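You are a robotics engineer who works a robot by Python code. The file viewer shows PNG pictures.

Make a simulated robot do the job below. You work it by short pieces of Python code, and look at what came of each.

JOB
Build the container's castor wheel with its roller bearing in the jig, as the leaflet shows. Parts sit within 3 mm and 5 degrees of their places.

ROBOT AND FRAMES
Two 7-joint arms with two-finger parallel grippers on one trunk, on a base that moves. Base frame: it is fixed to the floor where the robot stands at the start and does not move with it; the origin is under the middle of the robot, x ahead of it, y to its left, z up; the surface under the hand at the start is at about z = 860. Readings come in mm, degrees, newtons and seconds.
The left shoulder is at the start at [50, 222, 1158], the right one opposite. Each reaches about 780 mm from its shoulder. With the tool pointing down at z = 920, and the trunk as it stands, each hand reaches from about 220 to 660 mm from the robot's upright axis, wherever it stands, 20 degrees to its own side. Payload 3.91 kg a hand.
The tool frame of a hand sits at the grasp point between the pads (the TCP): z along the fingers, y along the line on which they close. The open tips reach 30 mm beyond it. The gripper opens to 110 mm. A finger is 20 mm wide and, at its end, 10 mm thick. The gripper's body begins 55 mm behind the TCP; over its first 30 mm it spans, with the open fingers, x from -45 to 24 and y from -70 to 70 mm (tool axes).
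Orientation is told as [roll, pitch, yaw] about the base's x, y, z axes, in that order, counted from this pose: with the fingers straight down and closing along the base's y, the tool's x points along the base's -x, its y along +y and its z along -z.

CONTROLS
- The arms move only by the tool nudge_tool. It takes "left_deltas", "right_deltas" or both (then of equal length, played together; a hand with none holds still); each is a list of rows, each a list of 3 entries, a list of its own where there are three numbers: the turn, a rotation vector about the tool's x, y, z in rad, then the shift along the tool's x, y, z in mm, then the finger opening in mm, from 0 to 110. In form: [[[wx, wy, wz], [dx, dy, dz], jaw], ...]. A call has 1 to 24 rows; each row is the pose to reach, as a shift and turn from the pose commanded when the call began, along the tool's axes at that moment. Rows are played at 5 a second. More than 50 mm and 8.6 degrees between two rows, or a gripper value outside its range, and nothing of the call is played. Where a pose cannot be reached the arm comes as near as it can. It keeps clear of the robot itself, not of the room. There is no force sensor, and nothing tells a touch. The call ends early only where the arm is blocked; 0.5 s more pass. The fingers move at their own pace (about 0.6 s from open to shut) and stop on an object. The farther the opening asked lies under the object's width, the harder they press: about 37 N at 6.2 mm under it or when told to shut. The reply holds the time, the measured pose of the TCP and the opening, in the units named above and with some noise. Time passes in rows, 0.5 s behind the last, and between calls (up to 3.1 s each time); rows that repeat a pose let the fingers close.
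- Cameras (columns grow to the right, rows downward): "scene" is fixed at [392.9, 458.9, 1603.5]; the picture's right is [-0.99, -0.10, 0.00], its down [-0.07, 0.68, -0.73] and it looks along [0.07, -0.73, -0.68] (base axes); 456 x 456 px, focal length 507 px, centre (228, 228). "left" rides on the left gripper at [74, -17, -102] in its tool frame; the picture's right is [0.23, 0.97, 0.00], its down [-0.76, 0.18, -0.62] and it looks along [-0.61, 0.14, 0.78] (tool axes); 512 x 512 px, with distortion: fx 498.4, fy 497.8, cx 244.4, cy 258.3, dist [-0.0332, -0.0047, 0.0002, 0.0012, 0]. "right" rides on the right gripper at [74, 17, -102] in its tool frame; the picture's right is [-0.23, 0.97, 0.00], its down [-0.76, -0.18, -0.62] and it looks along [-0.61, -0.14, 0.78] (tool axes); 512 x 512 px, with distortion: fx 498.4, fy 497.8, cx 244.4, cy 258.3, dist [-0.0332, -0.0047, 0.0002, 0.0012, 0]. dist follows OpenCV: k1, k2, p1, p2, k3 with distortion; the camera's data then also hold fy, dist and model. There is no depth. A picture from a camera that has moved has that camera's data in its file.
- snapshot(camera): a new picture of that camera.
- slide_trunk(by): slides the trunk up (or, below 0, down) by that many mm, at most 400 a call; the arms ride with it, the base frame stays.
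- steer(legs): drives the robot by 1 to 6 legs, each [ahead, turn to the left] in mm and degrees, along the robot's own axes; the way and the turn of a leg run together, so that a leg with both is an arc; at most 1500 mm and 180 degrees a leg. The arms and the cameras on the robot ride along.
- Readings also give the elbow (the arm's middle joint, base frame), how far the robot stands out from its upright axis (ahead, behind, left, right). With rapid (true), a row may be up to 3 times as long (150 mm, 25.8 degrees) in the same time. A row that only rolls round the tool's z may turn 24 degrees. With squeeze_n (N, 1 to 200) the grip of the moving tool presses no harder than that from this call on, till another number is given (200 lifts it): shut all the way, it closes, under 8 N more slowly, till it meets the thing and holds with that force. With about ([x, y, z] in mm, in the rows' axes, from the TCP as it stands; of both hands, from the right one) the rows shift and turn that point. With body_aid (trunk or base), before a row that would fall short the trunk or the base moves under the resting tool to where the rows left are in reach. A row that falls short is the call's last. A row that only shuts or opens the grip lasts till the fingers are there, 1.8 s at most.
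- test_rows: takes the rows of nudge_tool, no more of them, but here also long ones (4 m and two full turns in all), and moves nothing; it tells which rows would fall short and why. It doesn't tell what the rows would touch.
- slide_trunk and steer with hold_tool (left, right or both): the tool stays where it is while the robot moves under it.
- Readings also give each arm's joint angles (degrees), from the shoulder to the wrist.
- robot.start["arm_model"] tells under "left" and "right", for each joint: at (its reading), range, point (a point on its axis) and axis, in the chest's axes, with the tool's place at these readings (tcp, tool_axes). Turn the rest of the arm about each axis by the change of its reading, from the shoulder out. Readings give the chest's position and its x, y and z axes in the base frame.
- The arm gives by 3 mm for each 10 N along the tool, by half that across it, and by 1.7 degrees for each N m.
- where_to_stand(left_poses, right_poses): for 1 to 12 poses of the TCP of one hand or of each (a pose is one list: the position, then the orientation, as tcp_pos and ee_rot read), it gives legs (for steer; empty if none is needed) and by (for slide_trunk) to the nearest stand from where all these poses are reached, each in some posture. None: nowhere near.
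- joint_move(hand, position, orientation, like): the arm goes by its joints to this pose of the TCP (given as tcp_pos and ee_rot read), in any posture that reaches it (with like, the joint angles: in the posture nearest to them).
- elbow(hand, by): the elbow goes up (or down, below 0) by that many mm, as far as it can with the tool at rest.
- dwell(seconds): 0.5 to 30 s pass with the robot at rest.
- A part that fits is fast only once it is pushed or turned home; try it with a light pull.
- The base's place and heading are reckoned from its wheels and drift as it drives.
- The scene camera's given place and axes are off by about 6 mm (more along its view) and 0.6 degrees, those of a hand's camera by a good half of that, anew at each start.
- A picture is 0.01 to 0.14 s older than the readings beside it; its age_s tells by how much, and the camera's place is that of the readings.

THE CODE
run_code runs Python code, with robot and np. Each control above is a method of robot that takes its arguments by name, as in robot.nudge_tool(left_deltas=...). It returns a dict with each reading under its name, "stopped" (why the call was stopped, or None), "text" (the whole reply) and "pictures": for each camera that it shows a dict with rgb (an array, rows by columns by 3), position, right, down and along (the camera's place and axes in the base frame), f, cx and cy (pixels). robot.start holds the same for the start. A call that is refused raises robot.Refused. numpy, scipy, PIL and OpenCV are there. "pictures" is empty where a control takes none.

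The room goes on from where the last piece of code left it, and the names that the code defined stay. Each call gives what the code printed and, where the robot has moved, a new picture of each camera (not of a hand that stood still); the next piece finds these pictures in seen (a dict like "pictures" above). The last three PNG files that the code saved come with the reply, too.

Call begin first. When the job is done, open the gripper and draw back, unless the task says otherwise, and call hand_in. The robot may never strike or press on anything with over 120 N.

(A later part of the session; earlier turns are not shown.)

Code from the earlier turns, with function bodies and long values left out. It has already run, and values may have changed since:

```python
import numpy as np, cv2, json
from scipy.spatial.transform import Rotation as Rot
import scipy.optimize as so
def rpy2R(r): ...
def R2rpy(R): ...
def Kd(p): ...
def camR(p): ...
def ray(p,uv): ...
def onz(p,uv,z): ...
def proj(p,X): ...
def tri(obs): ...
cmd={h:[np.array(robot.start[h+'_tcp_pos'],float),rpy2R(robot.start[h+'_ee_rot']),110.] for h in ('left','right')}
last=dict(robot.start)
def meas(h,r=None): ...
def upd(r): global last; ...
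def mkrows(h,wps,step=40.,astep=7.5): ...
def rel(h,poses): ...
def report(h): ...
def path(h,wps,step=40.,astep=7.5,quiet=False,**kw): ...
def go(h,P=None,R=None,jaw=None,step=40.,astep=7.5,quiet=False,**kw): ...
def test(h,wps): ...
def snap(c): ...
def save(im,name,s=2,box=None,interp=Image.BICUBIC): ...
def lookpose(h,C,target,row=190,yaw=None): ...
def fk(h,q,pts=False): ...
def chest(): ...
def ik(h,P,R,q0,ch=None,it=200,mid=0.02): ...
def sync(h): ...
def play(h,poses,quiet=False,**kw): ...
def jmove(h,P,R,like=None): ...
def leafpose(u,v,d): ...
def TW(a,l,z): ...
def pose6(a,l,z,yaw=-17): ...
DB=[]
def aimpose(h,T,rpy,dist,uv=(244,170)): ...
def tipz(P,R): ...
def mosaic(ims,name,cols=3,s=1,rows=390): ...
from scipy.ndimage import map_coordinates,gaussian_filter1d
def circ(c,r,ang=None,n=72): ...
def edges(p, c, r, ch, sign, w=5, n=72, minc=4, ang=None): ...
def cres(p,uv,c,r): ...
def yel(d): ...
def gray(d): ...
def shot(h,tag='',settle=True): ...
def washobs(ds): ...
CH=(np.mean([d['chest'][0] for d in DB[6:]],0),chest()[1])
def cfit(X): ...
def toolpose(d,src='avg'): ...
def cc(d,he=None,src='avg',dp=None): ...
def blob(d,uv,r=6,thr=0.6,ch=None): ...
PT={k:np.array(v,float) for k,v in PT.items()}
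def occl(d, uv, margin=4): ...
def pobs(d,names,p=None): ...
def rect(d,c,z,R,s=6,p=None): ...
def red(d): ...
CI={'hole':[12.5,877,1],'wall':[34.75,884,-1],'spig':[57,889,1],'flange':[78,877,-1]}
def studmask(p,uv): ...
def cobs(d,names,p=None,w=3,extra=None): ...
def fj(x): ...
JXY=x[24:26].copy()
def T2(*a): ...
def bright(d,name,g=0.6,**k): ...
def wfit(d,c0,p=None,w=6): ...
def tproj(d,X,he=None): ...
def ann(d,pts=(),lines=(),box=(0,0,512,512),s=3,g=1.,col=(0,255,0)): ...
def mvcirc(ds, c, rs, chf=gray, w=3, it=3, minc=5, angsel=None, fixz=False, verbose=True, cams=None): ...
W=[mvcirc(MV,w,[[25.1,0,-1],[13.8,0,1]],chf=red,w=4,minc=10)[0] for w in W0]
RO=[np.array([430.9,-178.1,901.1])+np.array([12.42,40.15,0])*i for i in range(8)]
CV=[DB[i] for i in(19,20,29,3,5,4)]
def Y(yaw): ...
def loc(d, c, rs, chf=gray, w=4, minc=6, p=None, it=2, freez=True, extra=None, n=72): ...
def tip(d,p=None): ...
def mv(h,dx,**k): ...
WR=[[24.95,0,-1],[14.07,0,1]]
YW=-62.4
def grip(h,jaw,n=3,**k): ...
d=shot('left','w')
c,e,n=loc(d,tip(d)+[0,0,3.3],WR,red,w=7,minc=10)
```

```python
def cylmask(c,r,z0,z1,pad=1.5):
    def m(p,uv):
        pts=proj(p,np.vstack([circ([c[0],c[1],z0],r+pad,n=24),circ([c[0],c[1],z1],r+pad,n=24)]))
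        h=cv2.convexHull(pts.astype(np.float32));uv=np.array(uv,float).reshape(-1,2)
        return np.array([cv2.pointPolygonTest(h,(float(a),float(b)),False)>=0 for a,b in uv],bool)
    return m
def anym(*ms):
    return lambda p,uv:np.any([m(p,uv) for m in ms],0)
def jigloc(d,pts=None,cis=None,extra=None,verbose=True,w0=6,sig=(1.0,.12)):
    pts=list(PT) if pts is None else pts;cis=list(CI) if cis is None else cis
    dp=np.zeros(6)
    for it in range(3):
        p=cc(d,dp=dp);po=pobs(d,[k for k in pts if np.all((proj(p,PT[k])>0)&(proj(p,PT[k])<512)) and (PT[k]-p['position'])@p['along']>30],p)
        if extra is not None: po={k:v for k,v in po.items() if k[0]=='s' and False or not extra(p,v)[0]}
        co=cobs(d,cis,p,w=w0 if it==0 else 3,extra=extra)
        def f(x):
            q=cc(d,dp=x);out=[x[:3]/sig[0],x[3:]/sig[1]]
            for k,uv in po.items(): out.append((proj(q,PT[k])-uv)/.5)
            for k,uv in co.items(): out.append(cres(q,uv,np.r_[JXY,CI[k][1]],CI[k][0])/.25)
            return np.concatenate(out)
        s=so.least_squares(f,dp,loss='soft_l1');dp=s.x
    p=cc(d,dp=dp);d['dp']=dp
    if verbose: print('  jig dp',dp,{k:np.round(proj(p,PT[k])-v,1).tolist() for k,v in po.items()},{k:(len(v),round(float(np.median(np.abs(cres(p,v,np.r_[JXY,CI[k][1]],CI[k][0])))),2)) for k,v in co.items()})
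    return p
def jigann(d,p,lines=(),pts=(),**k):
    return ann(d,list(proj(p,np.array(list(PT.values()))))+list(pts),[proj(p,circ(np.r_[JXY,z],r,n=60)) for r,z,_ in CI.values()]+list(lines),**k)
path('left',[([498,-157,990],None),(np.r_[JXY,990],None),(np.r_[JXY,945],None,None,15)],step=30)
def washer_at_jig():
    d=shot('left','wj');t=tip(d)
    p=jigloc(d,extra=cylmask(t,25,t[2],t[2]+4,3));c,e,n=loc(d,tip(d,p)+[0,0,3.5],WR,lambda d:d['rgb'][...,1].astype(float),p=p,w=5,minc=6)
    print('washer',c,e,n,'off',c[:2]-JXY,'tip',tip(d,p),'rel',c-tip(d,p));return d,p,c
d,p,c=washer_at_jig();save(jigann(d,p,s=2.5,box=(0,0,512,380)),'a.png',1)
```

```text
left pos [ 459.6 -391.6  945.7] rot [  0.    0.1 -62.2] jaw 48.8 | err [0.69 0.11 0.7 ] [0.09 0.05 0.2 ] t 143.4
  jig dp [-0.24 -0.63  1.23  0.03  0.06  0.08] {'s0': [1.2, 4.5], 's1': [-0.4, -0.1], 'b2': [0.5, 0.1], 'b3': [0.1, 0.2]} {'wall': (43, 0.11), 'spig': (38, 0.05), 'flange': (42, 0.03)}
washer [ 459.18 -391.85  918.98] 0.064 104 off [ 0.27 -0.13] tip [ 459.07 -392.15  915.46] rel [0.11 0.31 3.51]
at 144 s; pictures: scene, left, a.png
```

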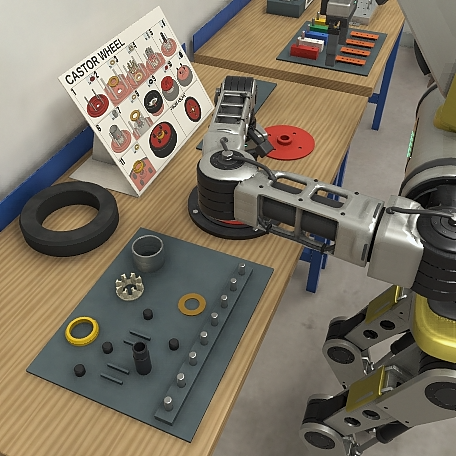

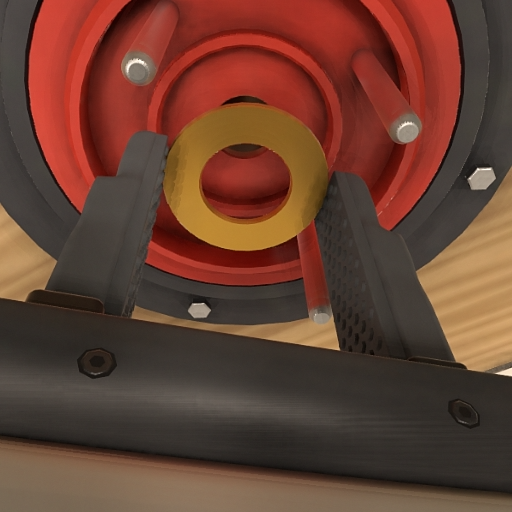

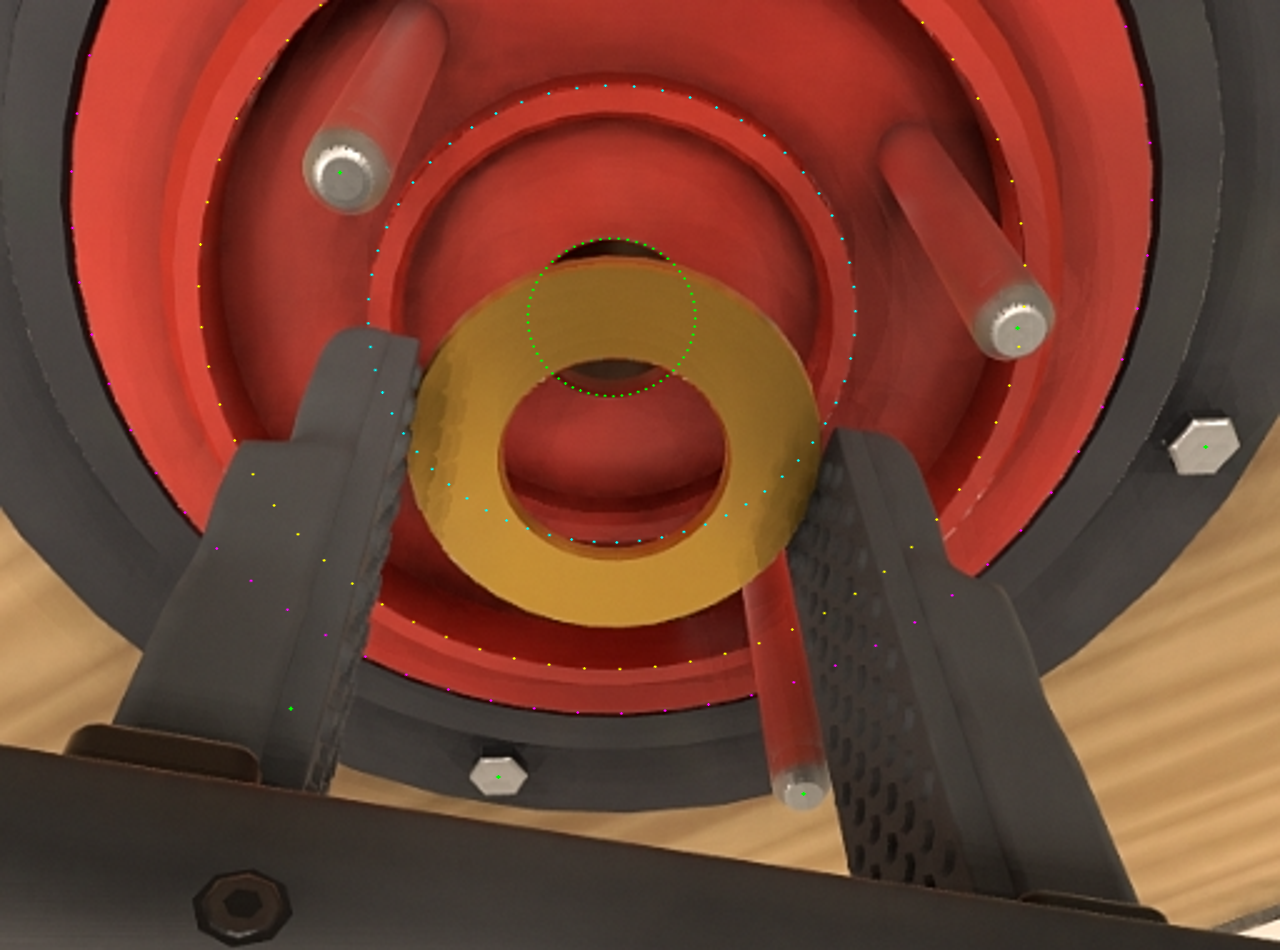

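```python
BP=['b0','b1','b2','b3']
def washer_at_jig():
    d=shot('left','wj');t=tip(d)
    p=jigloc(d,pts=BP,extra=cylmask(t,25,t[2],t[2]+4,3));c,e,n=loc(d,tip(d,p)+[0,0,3.5],WR,lambda d:d['rgb'][...,1].astype(float),p=p,w=5,minc=6)
    print('washer',c,e,n,'off',c[:2]-JXY,'tip',tip(d,p),'rel',c-tip(d,p));return d,p,c
mv('left',[-.27,.13,-27],step=8);d,p,c=washer_at_jig()
mv('left',np.r_[JXY-c[:2],884.4-tip(d,p)[2]],step=2);d,p,c=washer_at_jig()
save(jigann(d,p,s=2.5,box=(0,0,512,380)),'a.png',1)
```

```text
left pos [ 459.  -391.8  918.2] rot [  0.    0.1 -62.2] jaw 48.8 | err [ 0.36 -0.22  0.2 ] [0.09 0.05 0.2 ] t 145.0
  jig dp [-0.23 -0.15  1.1   0.11 -0.01 -0.  ] {} {'wall': (53, 0.12), 'spig': (41, 0.09), 'flange': (26, 0.04)}
washer [ 458.83 -391.2   891.58] 0.058 114 off [-0.08  0.51] tip [ 458.69 -391.48  888.12] rel [0.14 0.28 3.47]
left pos [ 459.  -391.8  914.6] rot [ -0.1   0.1 -62.2] jaw 48.8 | err [0.28 0.3  0.32] [0.04 0.14 0.2 ] t 146.2
  jig dp [ 0.15 -0.15  1.59  0.07 -0.03  0.  ] {} {'wall': (52, 0.12), 'spig': (40, 0.08), 'flange': (19, 0.04)}
washer [ 459.52 -391.54  887.84] 0.057 117 off [0.61 0.18] tip [ 459.41 -391.85  884.3 ] rel [0.11 0.32 3.54]
at 147 s; pictures: scene, left, a.png
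```

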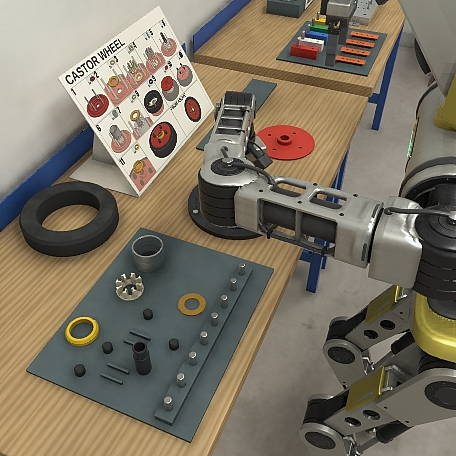

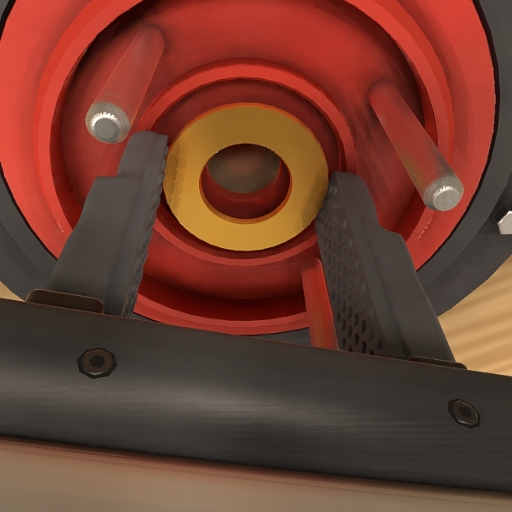

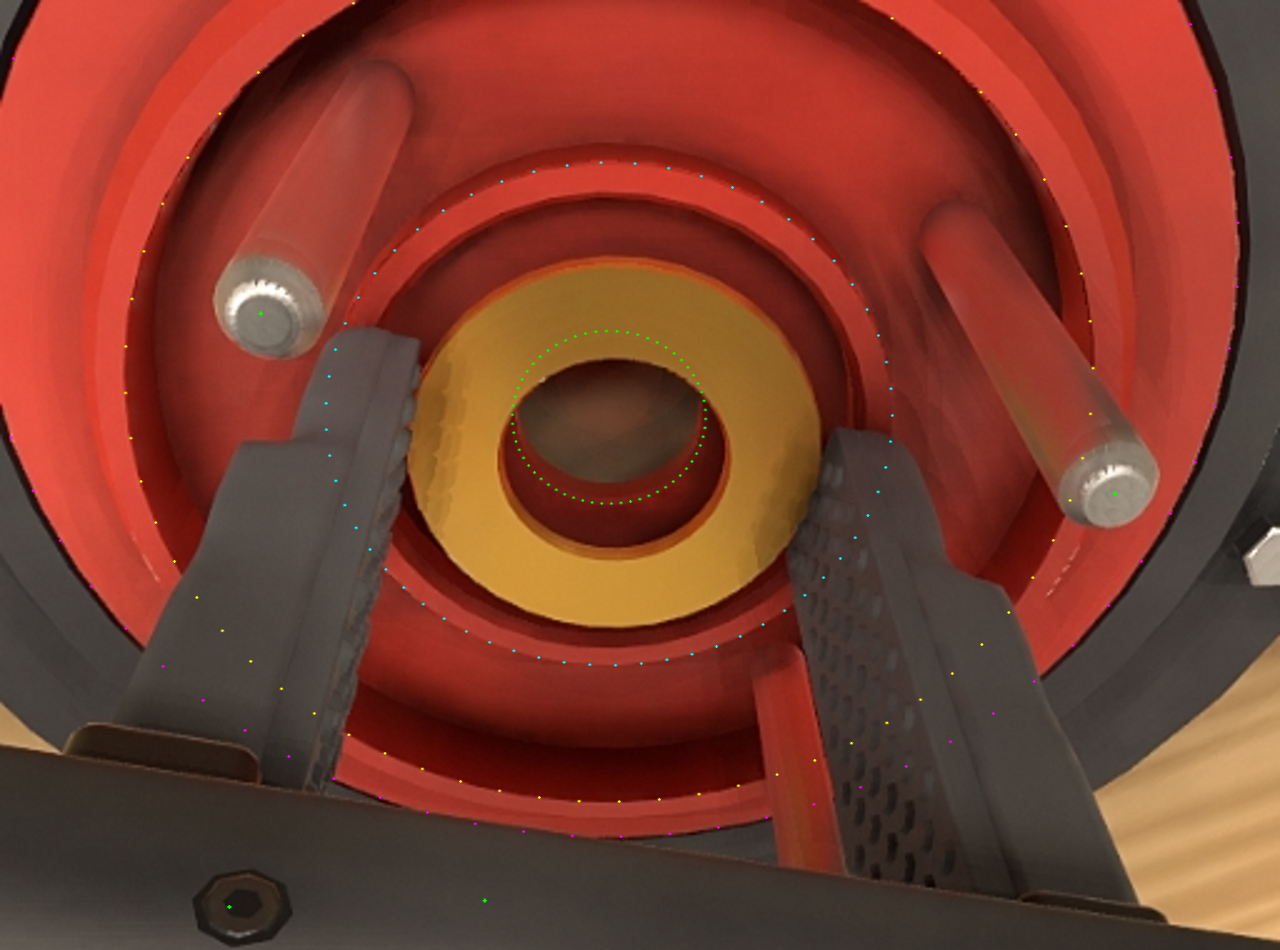

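```python
mv('left',np.r_[JXY-c[:2],0]);d,p,c=washer_at_jig()
if np.linalg.norm(JXY-c[:2])>.35: mv('left',np.r_[(JXY-c[:2])*.7,0]);d,p,c=washer_at_jig()
grip('left',56,2)
mv('left',[0,0,25],step=10)
d=shot('left','w_in');p=jigloc(d,pts=BP,cis=['wall','spig','flange'])
grn=lambda d:d['rgb'][...,1].astype(float)
c,e,n=loc(d,np.r_[JXY,880],WR,grn,p=p,w=8);print(c,e,n,c[:2]-JXY)
save(jigann(d,p,s=2.5,box=(0,0,512,380),lines=[proj(p,circ(c,r)) for r in(24.95,14.07)]),'a.png',1)
```

```text
left pos [ 458.9 -391.9  914.6] rot [ -0.1   0.1 -62.2] jaw 48.8 | err [0.79 0.37 0.32] [0.04 0.14 0.2 ] t 146.9
  jig dp [ 0.31 -0.14  1.62  0.08 -0.02  0.  ] {} {'wall': (52, 0.12), 'spig': (41, 0.07), 'flange': (19, 0.04)}
washer [ 459.47 -391.57  887.91] 0.062 116 off [0.56 0.14] tip [ 459.36 -391.9   884.36] rel [0.11 0.33 3.55]
left pos [ 459.6 -391.6  913.3] rot [  0.    0.1 -62.2] jaw 48.8 | err [ 1.88  0.77 -0.98] [0.09 0.05 0.2 ] t 147.8
  jig dp [-0.47 -0.23  1.92  0.07  0.01  0.  ] {} {'wall': (51, 0.12), 'spig': (41, 0.08), 'flange': (19, 0.03)}
washer [ 458.5  -391.69  887.72] 0.06 116 off [-0.42  0.03] tip [ 458.37 -391.99  884.21] rel [0.13 0.3  3.51]
jaw 55.9 t 149.5
left pos [ 459.9 -391.9  938.4] rot [  0.    0.1 -62.2] jaw 55.9 | err [ 2.18  0.47 -0.88] [0.09 0.05 0.2 ] t 150.6
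  jig dp [-0.31 -0.78  1.77  0.01 -0.04  0.04] {'b2': [0.2, -0.0]} {'wall': (66, 0.07), 'spig': (40, 0.06), 'flange': (41, 0.04)}
[ 458.58 -392.32  880.16] 0.041 145 [-0.34 -0.61]
at 151 s; pictures: scene, left, a.png
```

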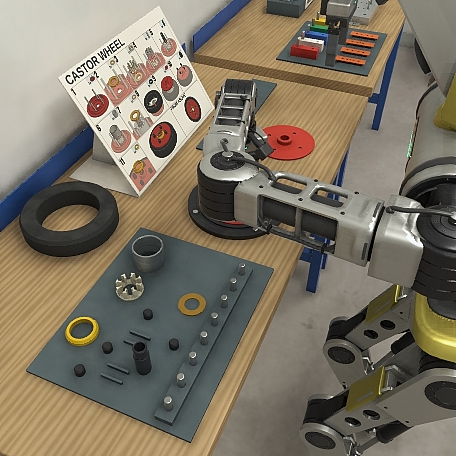

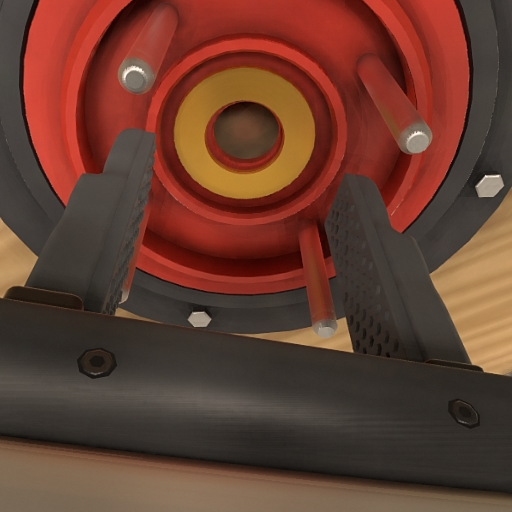

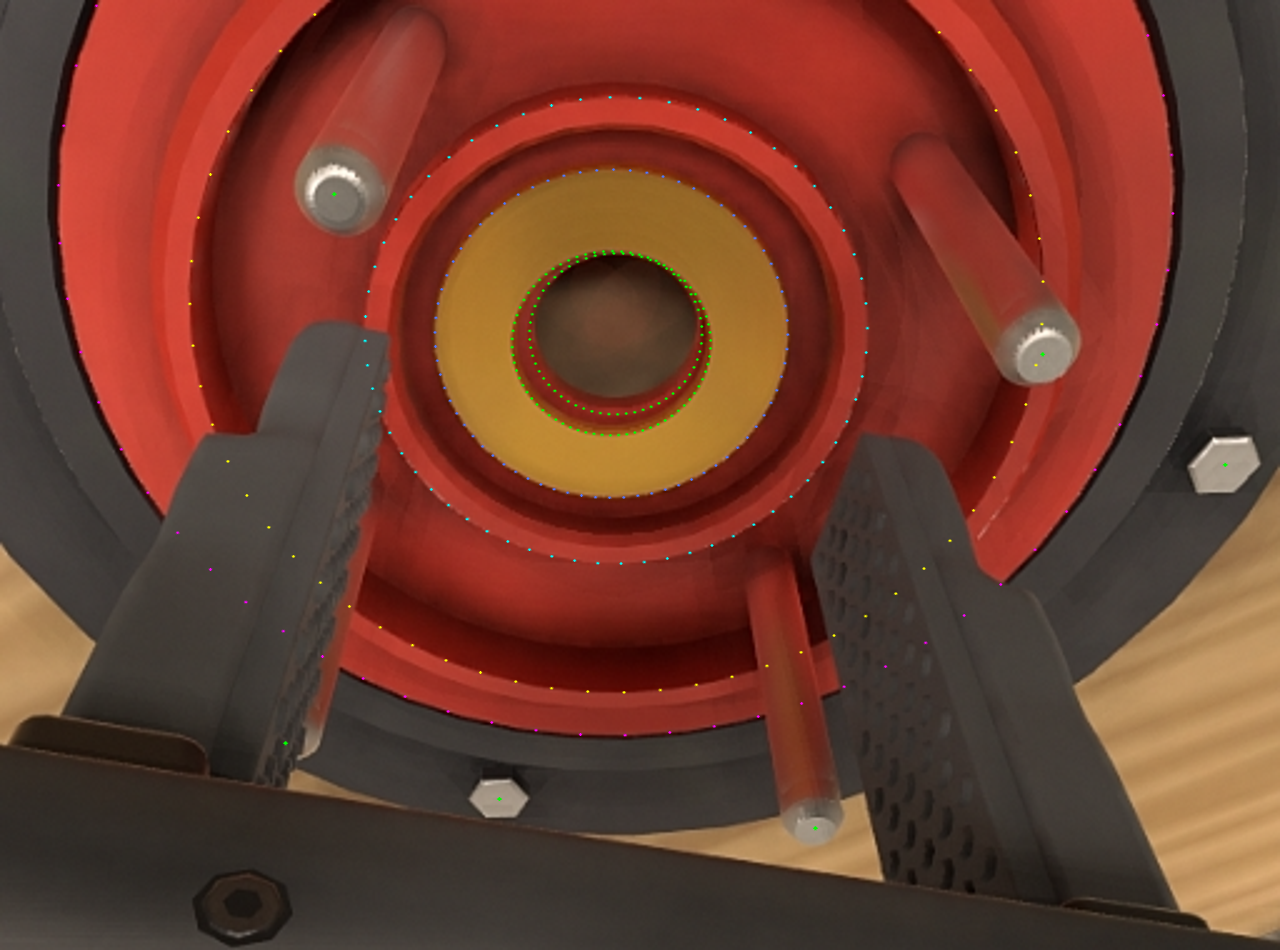

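```python
WASH1=c.copy()
CP=np.array([23.8,4.0,20.8,1.3,16.3,1.3,14.3,2.1])
def cagepts(x,cp=None,per=1.0):
    # x=(cx,cy,ztop,angle deg) -> edge samples and outward normals
    cp=CP if cp is None else cp
    h=cp.reshape(4,2);poly=np.vstack([h,h[::-1]*[1,-1]]);S=[];N=[]
    ns=[3,3,2,3,2,3,3,6]
    for i in range(8):
        a,b=poly[i],poly[(i+1)%8];e=b-a;nr=np.array([e[1],-e[0]])/np.linalg.norm(e)
        for t in np.linspace(.2,.8,ns[i]):S.append(a+t*e);N.append(nr)
    S=np.array(S);N=np.array(N);PS=[];PN=[]
    for k in range(8):
        t=np.radians(x[3]+45*k);M=np.array([[np.cos(t),-np.sin(t)],[np.sin(t),np.cos(t)]]);PS.append(S@M.T+x[:2]);PN.append(N@M.T)
    PS=np.vstack(PS);PN=np.vstack(PN)
    return np.c_[PS,np.full(len(PS),x[2])],np.c_[PN,np.zeros(len(PN))]
def cagescore(d,p,x,ch,ok=None,cp=None,h=.4):
    S,N=cagepts(x,cp);a=proj(p,S-h*N);b=proj(p,S+h*N)
    v=map_coordinates(ch,[a[:,1],a[:,0]],order=1)-map_coordinates(ch,[b[:,1],b[:,0]],order=1)
    v=np.tanh(v/60)
    return v.mean() if ok is None else v[ok].mean()
def cageloc(d,x0,p=None,extra=None,search=2.,fixz=False,asearch=4):
    p=p or cc(d);ch=cv2.GaussianBlur(grn(d),(0,0),.7);x0=np.array(x0,float)
    uv=proj(p,cagepts(x0)[0]);ok=~occl(d,uv,3)
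    if extra is not None: ok&=~extra(p,uv)
    g=np.arange(-search,search+.01,1.)
    x=max((x0+[a,b,0,t] for a in g for b in g for t in np.arange(-asearch,asearch+.1,2)),key=lambda x:cagescore(d,p,x,ch,ok,h=.8))
    fx=lambda y:np.r_[y[:2],x0[2] if fixz else y[2],y[3]]
    for h in(.7,.35):
        s=so.minimize(lambda y:-cagescore(d,p,fx(y),ch,ok,h=h),x,method='Nelder-Mead',options=dict(xatol=.01,fatol=1e-4,initial_simplex=np.vstack([x,x+np.diag([.4,.4,.6,1.])])));x=fx(s.x)
    return x,round(-s.fun,2),int(ok.sum())
XS=[]
for d in CV: r=cageloc(d,[636,-124.3,888,-4]);print(d['n'],r);XS.append(r[0])
chs=[cv2.GaussianBlur(grn(d),(0,0),.7) for d in CV]
s=so.minimize(lambda cp:-sum(cagescore(d,cc(d),x,ch,cp=cp,h=.3) for d,x,ch in list(zip(CV,XS,chs))[:3]),CP,method='Powell',bounds=[(v-.8,v+.8) for v in CP]);print(s.x,s.fun);CP=s.x
XS=[]
for d in CV: r=cageloc(d,[636,-124.3,888,-4]);print(d['n'],r);XS.append(r[0])
save(ann(CV[0],[],[proj(cc(CV[0]),cagepts(XS[0])[0])],box=(225,25,365,170),s=8),'a.png',1)
```

```text
19 (array([ 635.01, -123.72,  887.54,   -4.51]), np.float64(0.79), 200)
20 (array([ 635.33, -123.97,  888.52,   -4.4 ]), np.float64(0.69), 200)
29 (array([ 635.08, -123.74,  888.74,   -4.61]), np.float64(0.69), 200)
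3 (array([ 635.74, -124.5 ,  887.51,   -4.41]), np.float64(0.75), 200)
5 (array([ 634.95, -124.96,  888.89,   -4.54]), np.float64(0.71), 189)
4 (array([ 635.63, -124.56,  887.12,   -4.37]), np.float64(0.62), 200)
[23.81  4.06 20.14  0.99 17.1   1.08 14.5   1.86] -2.0892289183511497
19 (array([ 634.94, -123.68,  887.82,   -4.51]), np.float64(0.82), 200)
20 (array([ 635.37, -123.95,  888.47,   -4.43]), np.float64(0.72), 200)
29 (array([ 634.75, -123.74,  889.17,   -4.52]), np.float64(0.71), 200)
3 (array([ 635.67, -124.38,  887.83,   -4.43]), np.float64(0.79), 200)
5 (array([ 635.18, -124.83,  888.49,   -4.51]), np.float64(0.73), 190)
4 (array([ 635.23, -124.47,  887.55,   -4.43]), np.float64(0.64), 200)
at 151 s; pictures: a.png
```

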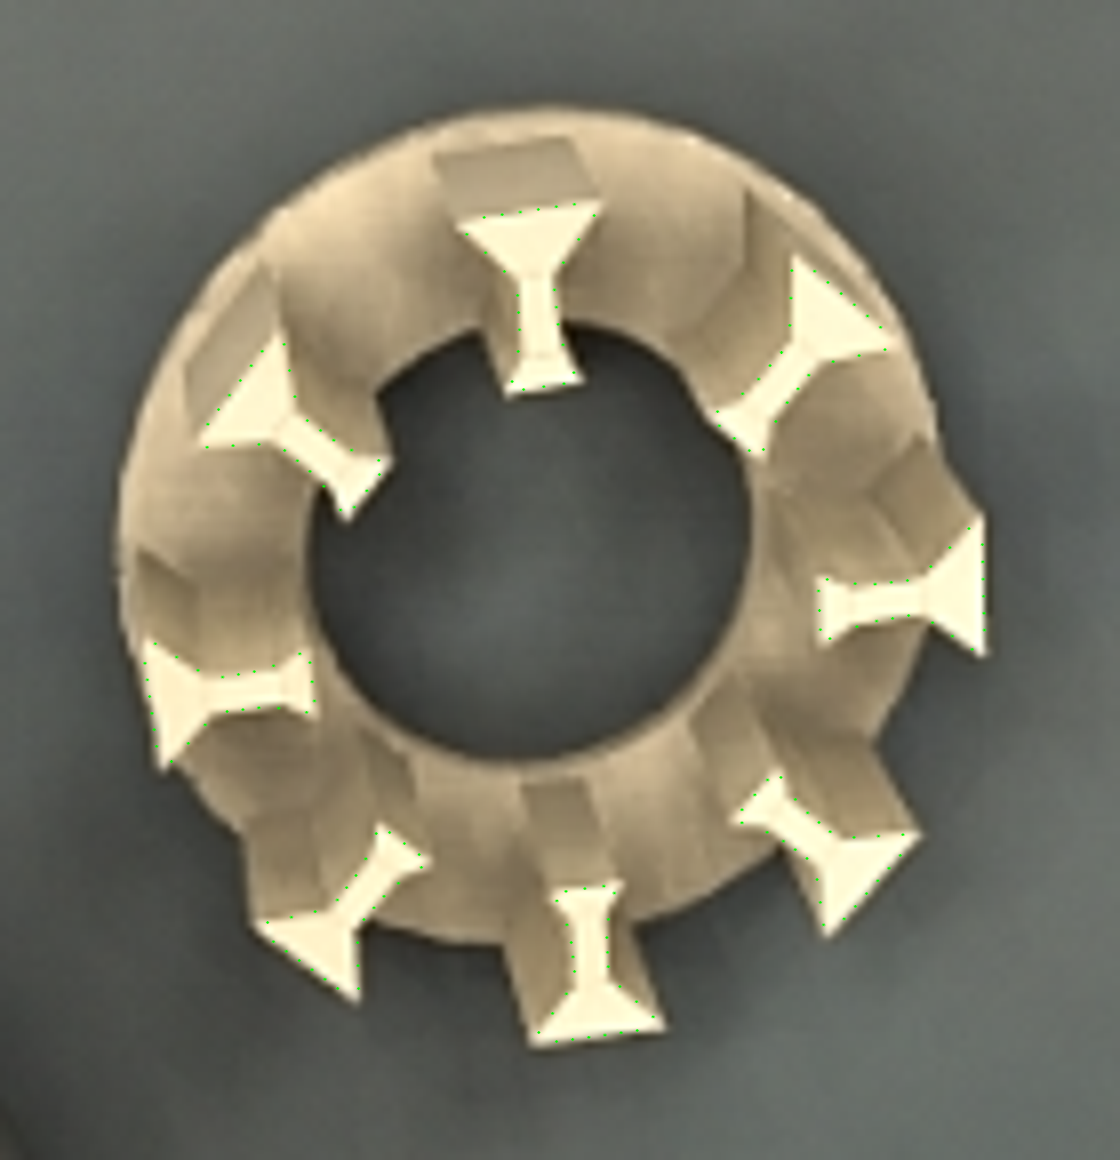

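```python
CGx=np.array([635.2,-124.2,888.3,-4.5])
path('left',[(np.r_[cmd['left'][0][:2],995],None,None,20),(np.r_[CGx[:2],995],Y(-49.5),60),(np.r_[CGx[:2],950],None,None,15)],step=35)
d=shot('left','cage');x,sc_,n=cageloc(d,CGx,search=3);print(x,sc_,n,x[:3]-tip(d))
```

```text
left pos [ 635.4 -122.5  950.1] rot [ -0.2   0.  -49.4] jaw 59.7 | err [0.2 1.7 0.1] [-0.13  0.15  0.1 ] t 154.6
[ 635.94 -123.51  888.3    -4.46] 0.86 200 [  0.68  -0.46 -31.42]
at 155 s; pictures: scene, left
```

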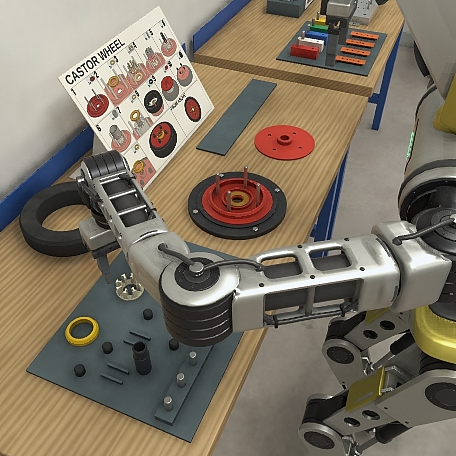

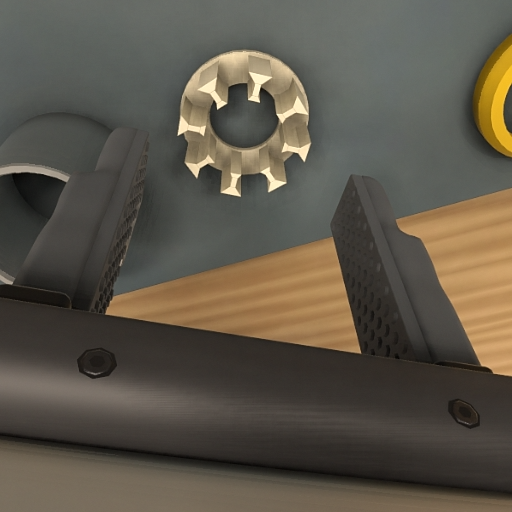

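```python
mv('left',x[:3]-tip(d)-[0,0,12.5],step=10)
d=shot('left','cage');x,sc_,n=cageloc(d,CGx,search=2);print(x,sc_,n,x[:3]-tip(d))
assert np.linalg.norm((x[:3]-tip(d))[:2])<1.5 and sc_>.5
grip('left',0,squeeze_n=12)
mv('left',[0,0,50],step=10)
d=shot('left','cage');x,sc_,n=cageloc(d,np.r_[tip(d)+[0,0,12.5],-4.5],search=2);print(x,sc_,n,x[:3]-tip(d))
```

```text
left pos [ 636.9 -124.3  905.6] rot [ -0.2   0.  -49.4] jaw 59.7 | err [ 1.02  0.36 -0.48] [-0.13  0.15  0.1 ] t 156.5
[ 635.34 -123.86  886.54   -4.53] 0.84 193 [-1.27  0.3  13.76]
jaw 46.8 t 158.8
left pos [ 636.2 -125.   954.9] rot [ -0.1  -0.1 -49.4] jaw 46.8 | err [ 0.32 -0.34 -1.18] [-0.14  0.01  0.1 ] t 160.2
[ 635.64 -123.61  936.11   -4.55] 0.78 167 [-0.58  0.93 13.69]
at 161 s; pictures: scene, left
```

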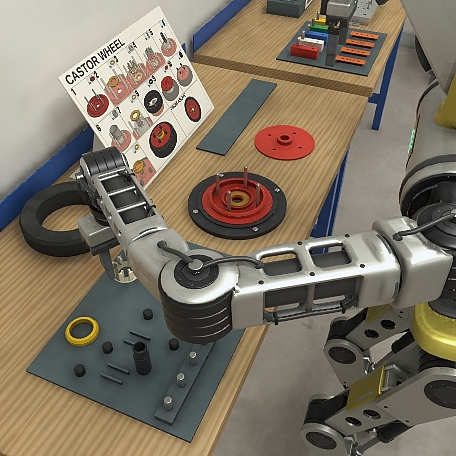

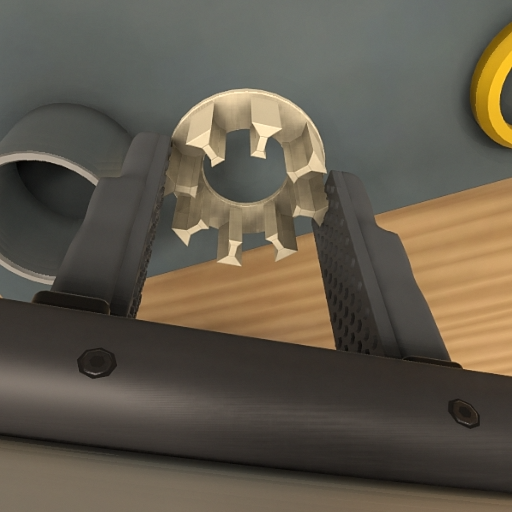

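```python
CGrel=cc(d)['tR'].T@(x[:3]-tip(d))
path('left',[(np.r_[cmd['left'][0][:2],1000],None,None,20),(np.r_[JXY,1000],Y(-39.9)),(np.r_[JXY,935],None,None,12)],step=30)
def cage_at_jig():
    d=shot('left','cj');t=tip(d)
    p=jigloc(d,pts=BP,cis=['wall','spig','flange'],extra=cylmask(t,25,t[2]-9,t[2]+14,3))
    x,s_,n=cageloc(d,np.r_[tip(d,p)+p['tR']@CGrel,5.1],p=p,search=1,asearch=2)
    print('cage',x,s_,n,'off',x[:2]-JXY,'tip',tip(d,p),'rel',x[:3]-tip(d,p));return d,p,x
d,p,x=cage_at_jig()
save(jigann(d,p,s=2.5,box=(0,0,512,380),lines=[proj(p,cagepts(x)[0]),proj(p,circ(x[:3]-[0,0,22],25))]),'a.png',1)
```

```text
left pos [ 459.1 -391.3  935.8] rot [  0.    0.2 -39.9] jaw 46.8 | err [0.19 0.41 0.8 ] [0.13 0.15 0.  ] t 165.1
  jig dp [ 0.14 -0.32  3.28  0.06  0.01  0.  ] {} {'wall': (35, 0.06), 'spig': (39, 0.07), 'flange': (36, 0.08)}
cage [ 458.92 -390.71  919.29    4.93] 0.84 164 off [0.01 1.01] tip [ 459.63 -391.48  905.58] rel [-0.71  0.78 13.7 ]
at 166 s; pictures: scene, left, a.png
```

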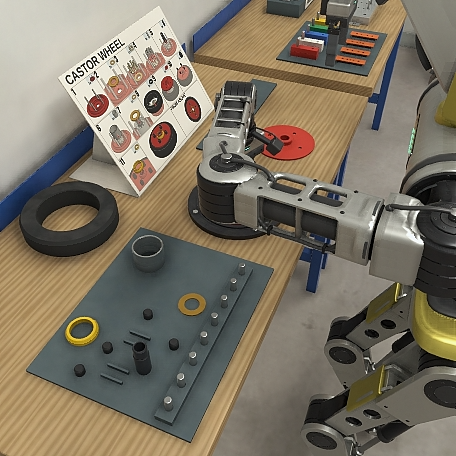

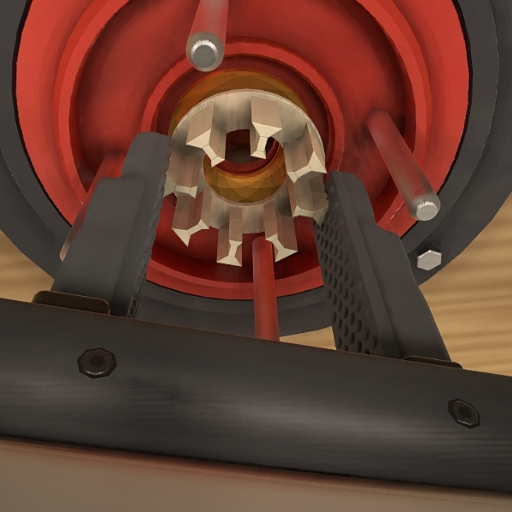

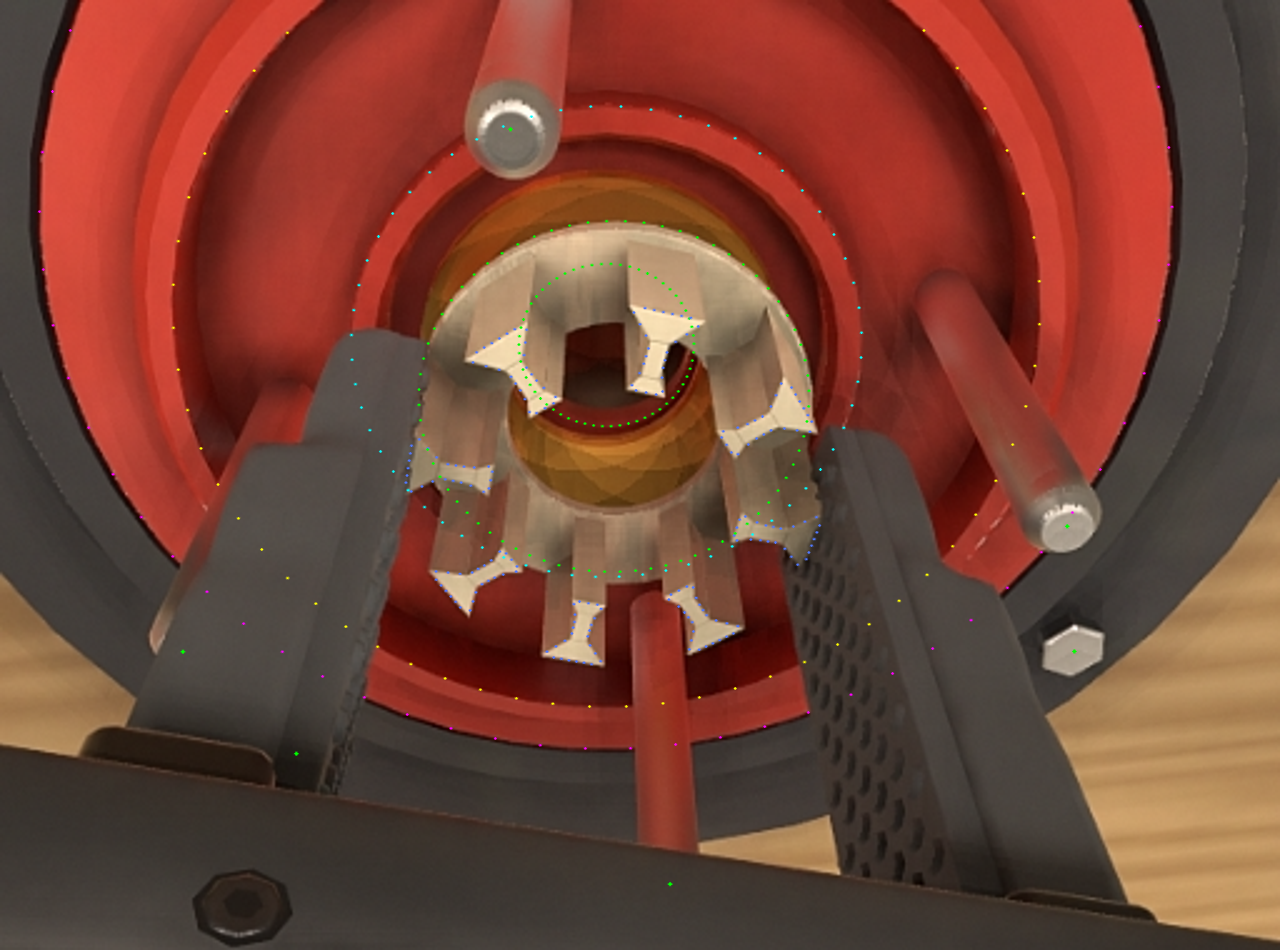

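```python
print(last['chest position'],last['trunk travel left (down, up)'])
def toolpose(d,src='avg'):
    if src=='tcp': return d['P'],d['R']
    if src=='cmd': return d['cP'],d['cR']
    if src=='fk':
        P,R=fk(d['h'],d['q']);c=CH[0].copy()
        if abs(d['chest'][0][2]-c[2])>3.5:c[2]=d['chest'][0][2]
        return CH[1]@P+c,CH[1]@R
    if 'avg' not in d:
        L=[toolpose(d,s) for s in('tcp','cmd','fk')]
        d['avg']=(np.mean([l[0] for l in L],0),Rot.from_matrix([l[1] for l in L]).mean().as_matrix())
    return d['avg']
mv('left',np.r_[JXY-x[:2],904.3-x[2]],step=6);d,p,x=cage_at_jig()
```

```text
[72.0, -188.3, 1167.8] [-408.0, 74.0]
left pos [ 459.4 -391.9  921. ] rot [  0.    0.2 -39.9] jaw 46.8 | err [0.5  0.82 0.99] [0.13 0.15 0.  ] t 166.5
  jig dp [ 0.23 -0.42  0.17  0.03 -0.02  0.  ] {} {'wall': (28, 0.07), 'spig': (39, 0.05), 'flange': (30, 0.05)}
cage [ 459.07 -391.75  904.44    4.93] 0.85 164 off [ 0.15 -0.04] tip [ 459.73 -392.52  890.81] rel [-0.66  0.77 13.64]
at 167 s; pictures: scene, left
```

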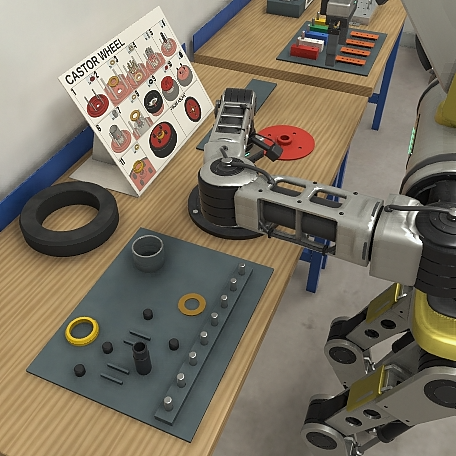

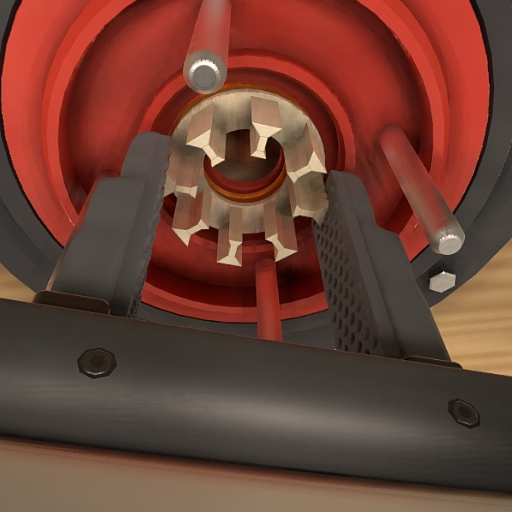

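```python
mv('left',[0,0,-2.2],step=2);d,p,x=cage_at_jig()
mv('left',[0,0,-1.0],step=2);d,p,x=cage_at_jig()
grip('left',53,2);d,p,x=cage_at_jig()
mv('left',[0,0,70],step=12)
CM=cylmask(JXY,25,880,903,2)
def cage_in():
    d=shot('left','cin');p=jigloc(d,pts=BP,cis=['wall','spig','flange'],extra=CM)
    x,s_,n=cageloc(d,np.r_[JXY,902,5.1],p=p,search=1,asearch=2);print('cage',x,s_,n,'off',x[:2]-JXY);return d,p,x
d1,p1,x1=cage_in()
go('left',np.r_[JXY,995],Y(-150),jaw=70);d2,p2,x2=cage_in()
```

```text
left pos [ 460.  -392.5  918.4] rot [  0.    0.1 -39.9] jaw 46.8 | err [1.1  0.22 0.59] [0.06 0.08 0.  ] t 167.6
  jig dp [ 0.03 -0.26  0.16  0.02  0.02  0.  ] {} {'wall': (28, 0.12), 'spig': (40, 0.06), 'flange': (29, 0.05)}
cage [ 459.22 -391.74  902.24    4.96] 0.85 164 off [ 0.31 -0.03] tip [ 459.89 -392.52  888.58] rel [-0.67  0.78 13.66]
left pos [ 460.  -392.4  918.4] rot [  0.    0.1 -39.9] jaw 46.8 | err [1.1  0.32 1.59] [0.06 0.08 0.  ] t 168.4
  jig dp [ 0.16 -0.29  0.73  0.03 -0.    0.  ] {} {'wall': (28, 0.13), 'spig': (40, 0.05), 'flange': (29, 0.06)}
cage [ 459.24 -391.75  902.2     4.94] 0.86 164 off [ 0.33 -0.03] tip [ 459.89 -392.52  888.57] rel [-0.65  0.78 13.64]
jaw 52.6 t 169.7
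  jig dp [ 0.37 -0.3   0.03  0.06  0.05 -0.  ] {} {'wall': (28, 0.13), 'spig': (41, 0.05), 'flange': (25, 0.06)}
cage [ 459.31 -391.78  902.33    4.94] 0.84 183 off [ 0.4  -0.07] tip [ 459.9  -392.55  887.57] rel [-0.59  0.76 14.77]
left pos [ 460.8 -391.8  988. ] rot [ -0.1   0.1 -39.9] jaw 52.6 | err [1.9  0.92 1.19] [-0.01  0.14  0.  ] t 171.8
  jig dp [ 0.11  0.26  0.13 -0.01 -0.05 -0.  ] {} {'wall': (59, 0.08), 'spig': (39, 0.03), 'flange': (39, 0.05)}
cage [ 459.18 -391.72  902.46    4.95] 0.85 200 off [ 0.27 -0.  ]
left pos [ 460.2 -391.9  994.9] rot [  -0.1   -0.2 -150.3] jaw 69.9 | err [ 1.29 -0.19 -0.1 ] [-0.01  0.22 -0.3 ] t 175.7
  jig dp [-0.68  0.06 -0.17 -0.08  0.06 -0.07] {'b0': [0.0, 0.1], 'b1': [0.2, -0.1], 'b3': [-0.1, 0.2]} {'wall': (61, 0.07), 'spig': (47, 0.04), 'flange': (42, 0.06)}
cage [ 459.4  -391.63  902.48    4.99] 0.85 200 off [0.49 0.08]
at 176 s; pictures: scene, left
```

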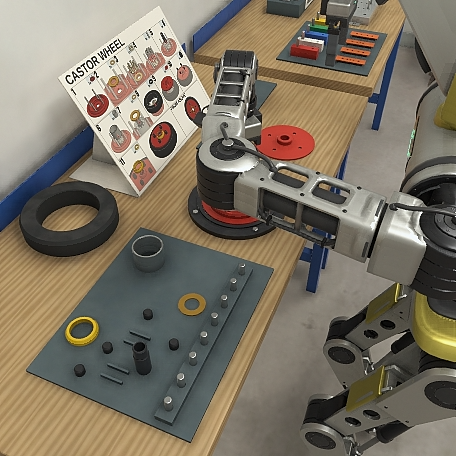

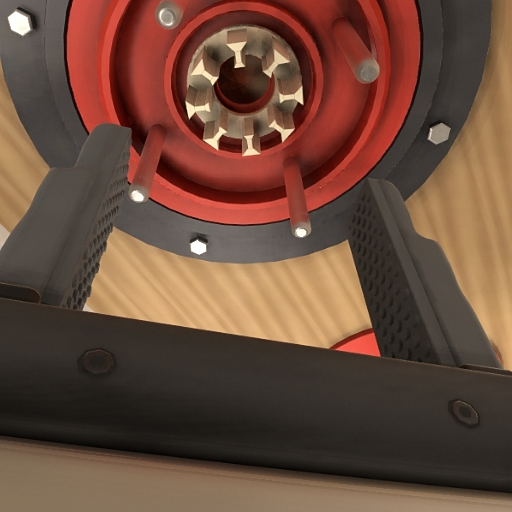

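```python
CAGE=(x1+x2)/2
path('left',[(np.r_[RO[0][:2],995],Y(YW),24),(np.r_[RO[0][:2],945],None,None,15)],step=35)
d=shot('left','ro');p=cc(d);print(last['left_joint angles'])
save(ann(d,[],[proj(p,circ(RO[0],5.35,n=30)),proj(p,circ(RO[1],5.35,n=30))],box=(160,20,380,240),s=6),'a.png',1)
```

```text
left pos [ 433.3 -177.2  945.1] rot [ -0.1  -0.1 -62.2] jaw 25.0 | err [2.4 0.9 0.1] [-0.14  0.04  0.2 ] t 180.1
[86.7, 37.4, -92.0, 121.4, 85.7, -87.8, 36.7]
at 181 s; pictures: scene, left, a.png
```

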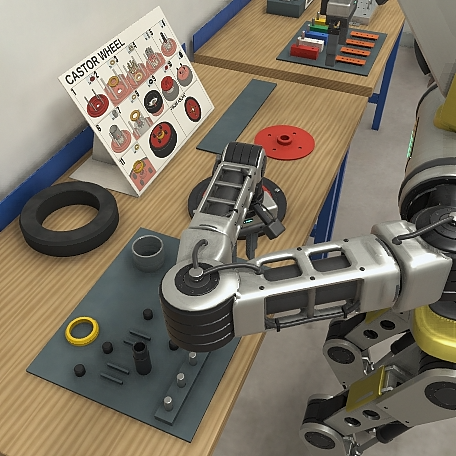

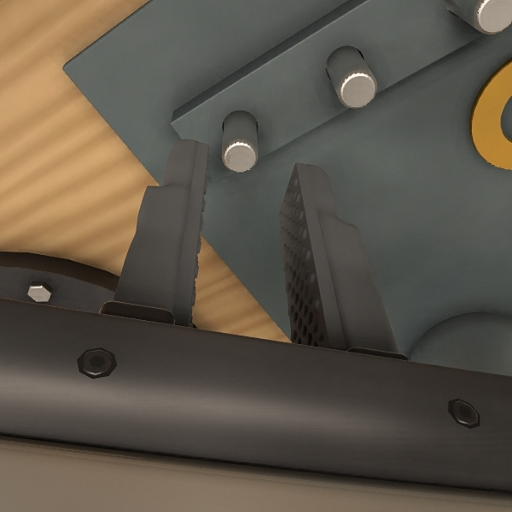

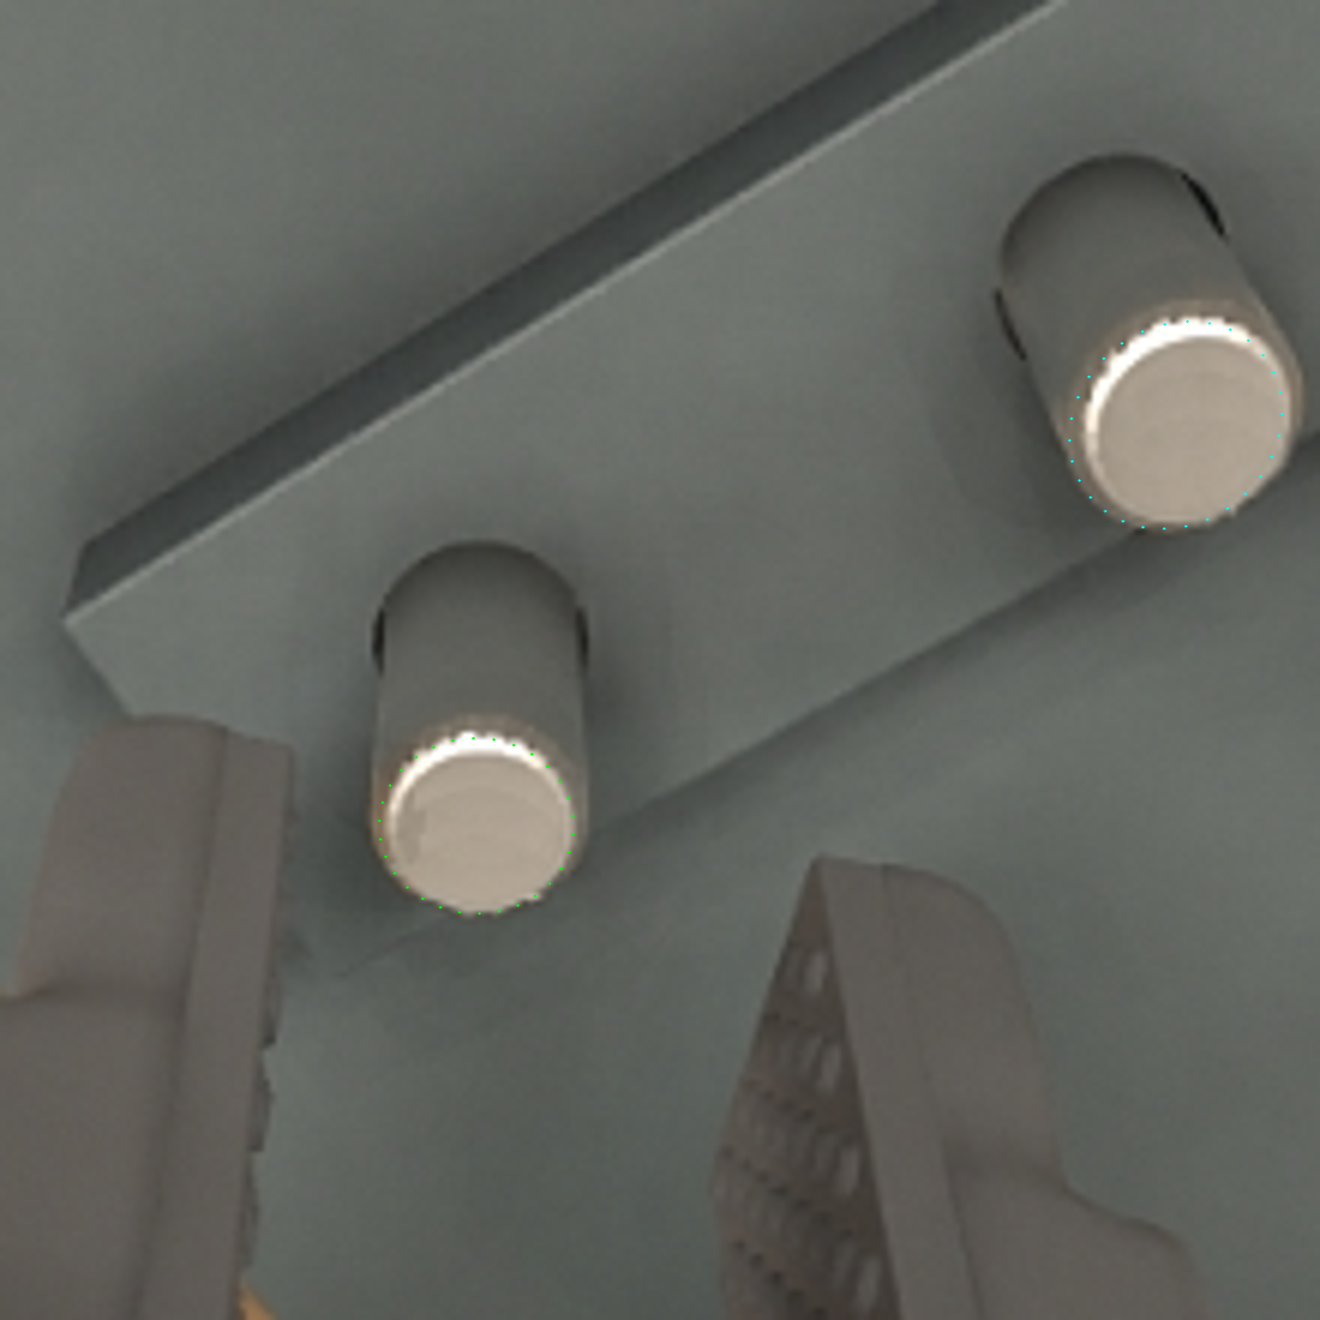

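```python
def rollerloc(d,c0,p=None,w=5,r=5.35):
    p=p or cc(d)
    b=blob(d,proj(p,c0),r=int(8*498/np.linalg.norm(c0-p['position'])),thr=.7,ch=gray(d))
    c0=onz(p,b,c0[2]) if b is not None else c0
    return loc(d,c0,[[r,0,-1]],gray,w=w,minc=5,p=p,freez=False,n=40)
RG=9.5
def pick_roller(i,hover=True):
    if hover: path('left',[(np.r_[cmd['left'][0][:2],max(cmd['left'][0][2],990)],None,None,20),(np.r_[RO[i][:2],990],Y(YW),22),(np.r_[RO[i][:2],945],None,None,15)],step=35,quiet=True)
    d=shot('left','ro');c,e,n=rollerloc(d,RO[i]);print(i,c,e,n,c-tip(d))
    assert np.linalg.norm(c-RO[i])<3 and n>25
    mv('left',c-tip(d)-[0,0,RG],step=8,quiet=True)
    d=shot('left','ro');c,e,n=rollerloc(d,RO[i]);print(i,c,e,n,c-tip(d))
    r=c-tip(d);assert np.linalg.norm(r[:2])<2.5 and n>20
    if np.linalg.norm(r[:2])>.9:
        mv('left',np.r_[r[:2],0],quiet=True);d=shot('left','ro');c,e,n=rollerloc(d,RO[i]);print(i,c,e,n,c-tip(d))
    rel=cc(d)['tR'].T@(c-tip(d))
    grip('left',0,squeeze_n=15);assert 9<last['left_gripper_width']<13
    dg=shot('left','ro_g',settle=False)
    path('left',[(cmd['left'][0]+[0,0,14],None,None,5),(cmd['left'][0]+[0,0,70],None,None,20)],quiet=True)
    return rel,d,dg
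rel0,da,dg=pick_roller(0,hover=False);dh=shot('left','ro_h');print(rel0)
save(np.hstack([ann(x,box=(185,90,305,240),s=4,g=.7) for x in(da,dg,dh)]),'a.png',1)
```

```text
0 [ 430.87 -178.02  901.1 ] 0.06 41 [ -1.75  -0.49 -13.9 ]
0 [ 431.04 -178.08  901.1 ] 0.101 41 [ 0.96 -0.04  9.16]
0 [ 431.48 -178.14  901.1 ] 0.086 41 [ 0.87 -0.07  8.96]
jaw 11.1 t 184.9
[-0.48  0.72 -8.96]
at 187 s; pictures: scene, left, a.png
```

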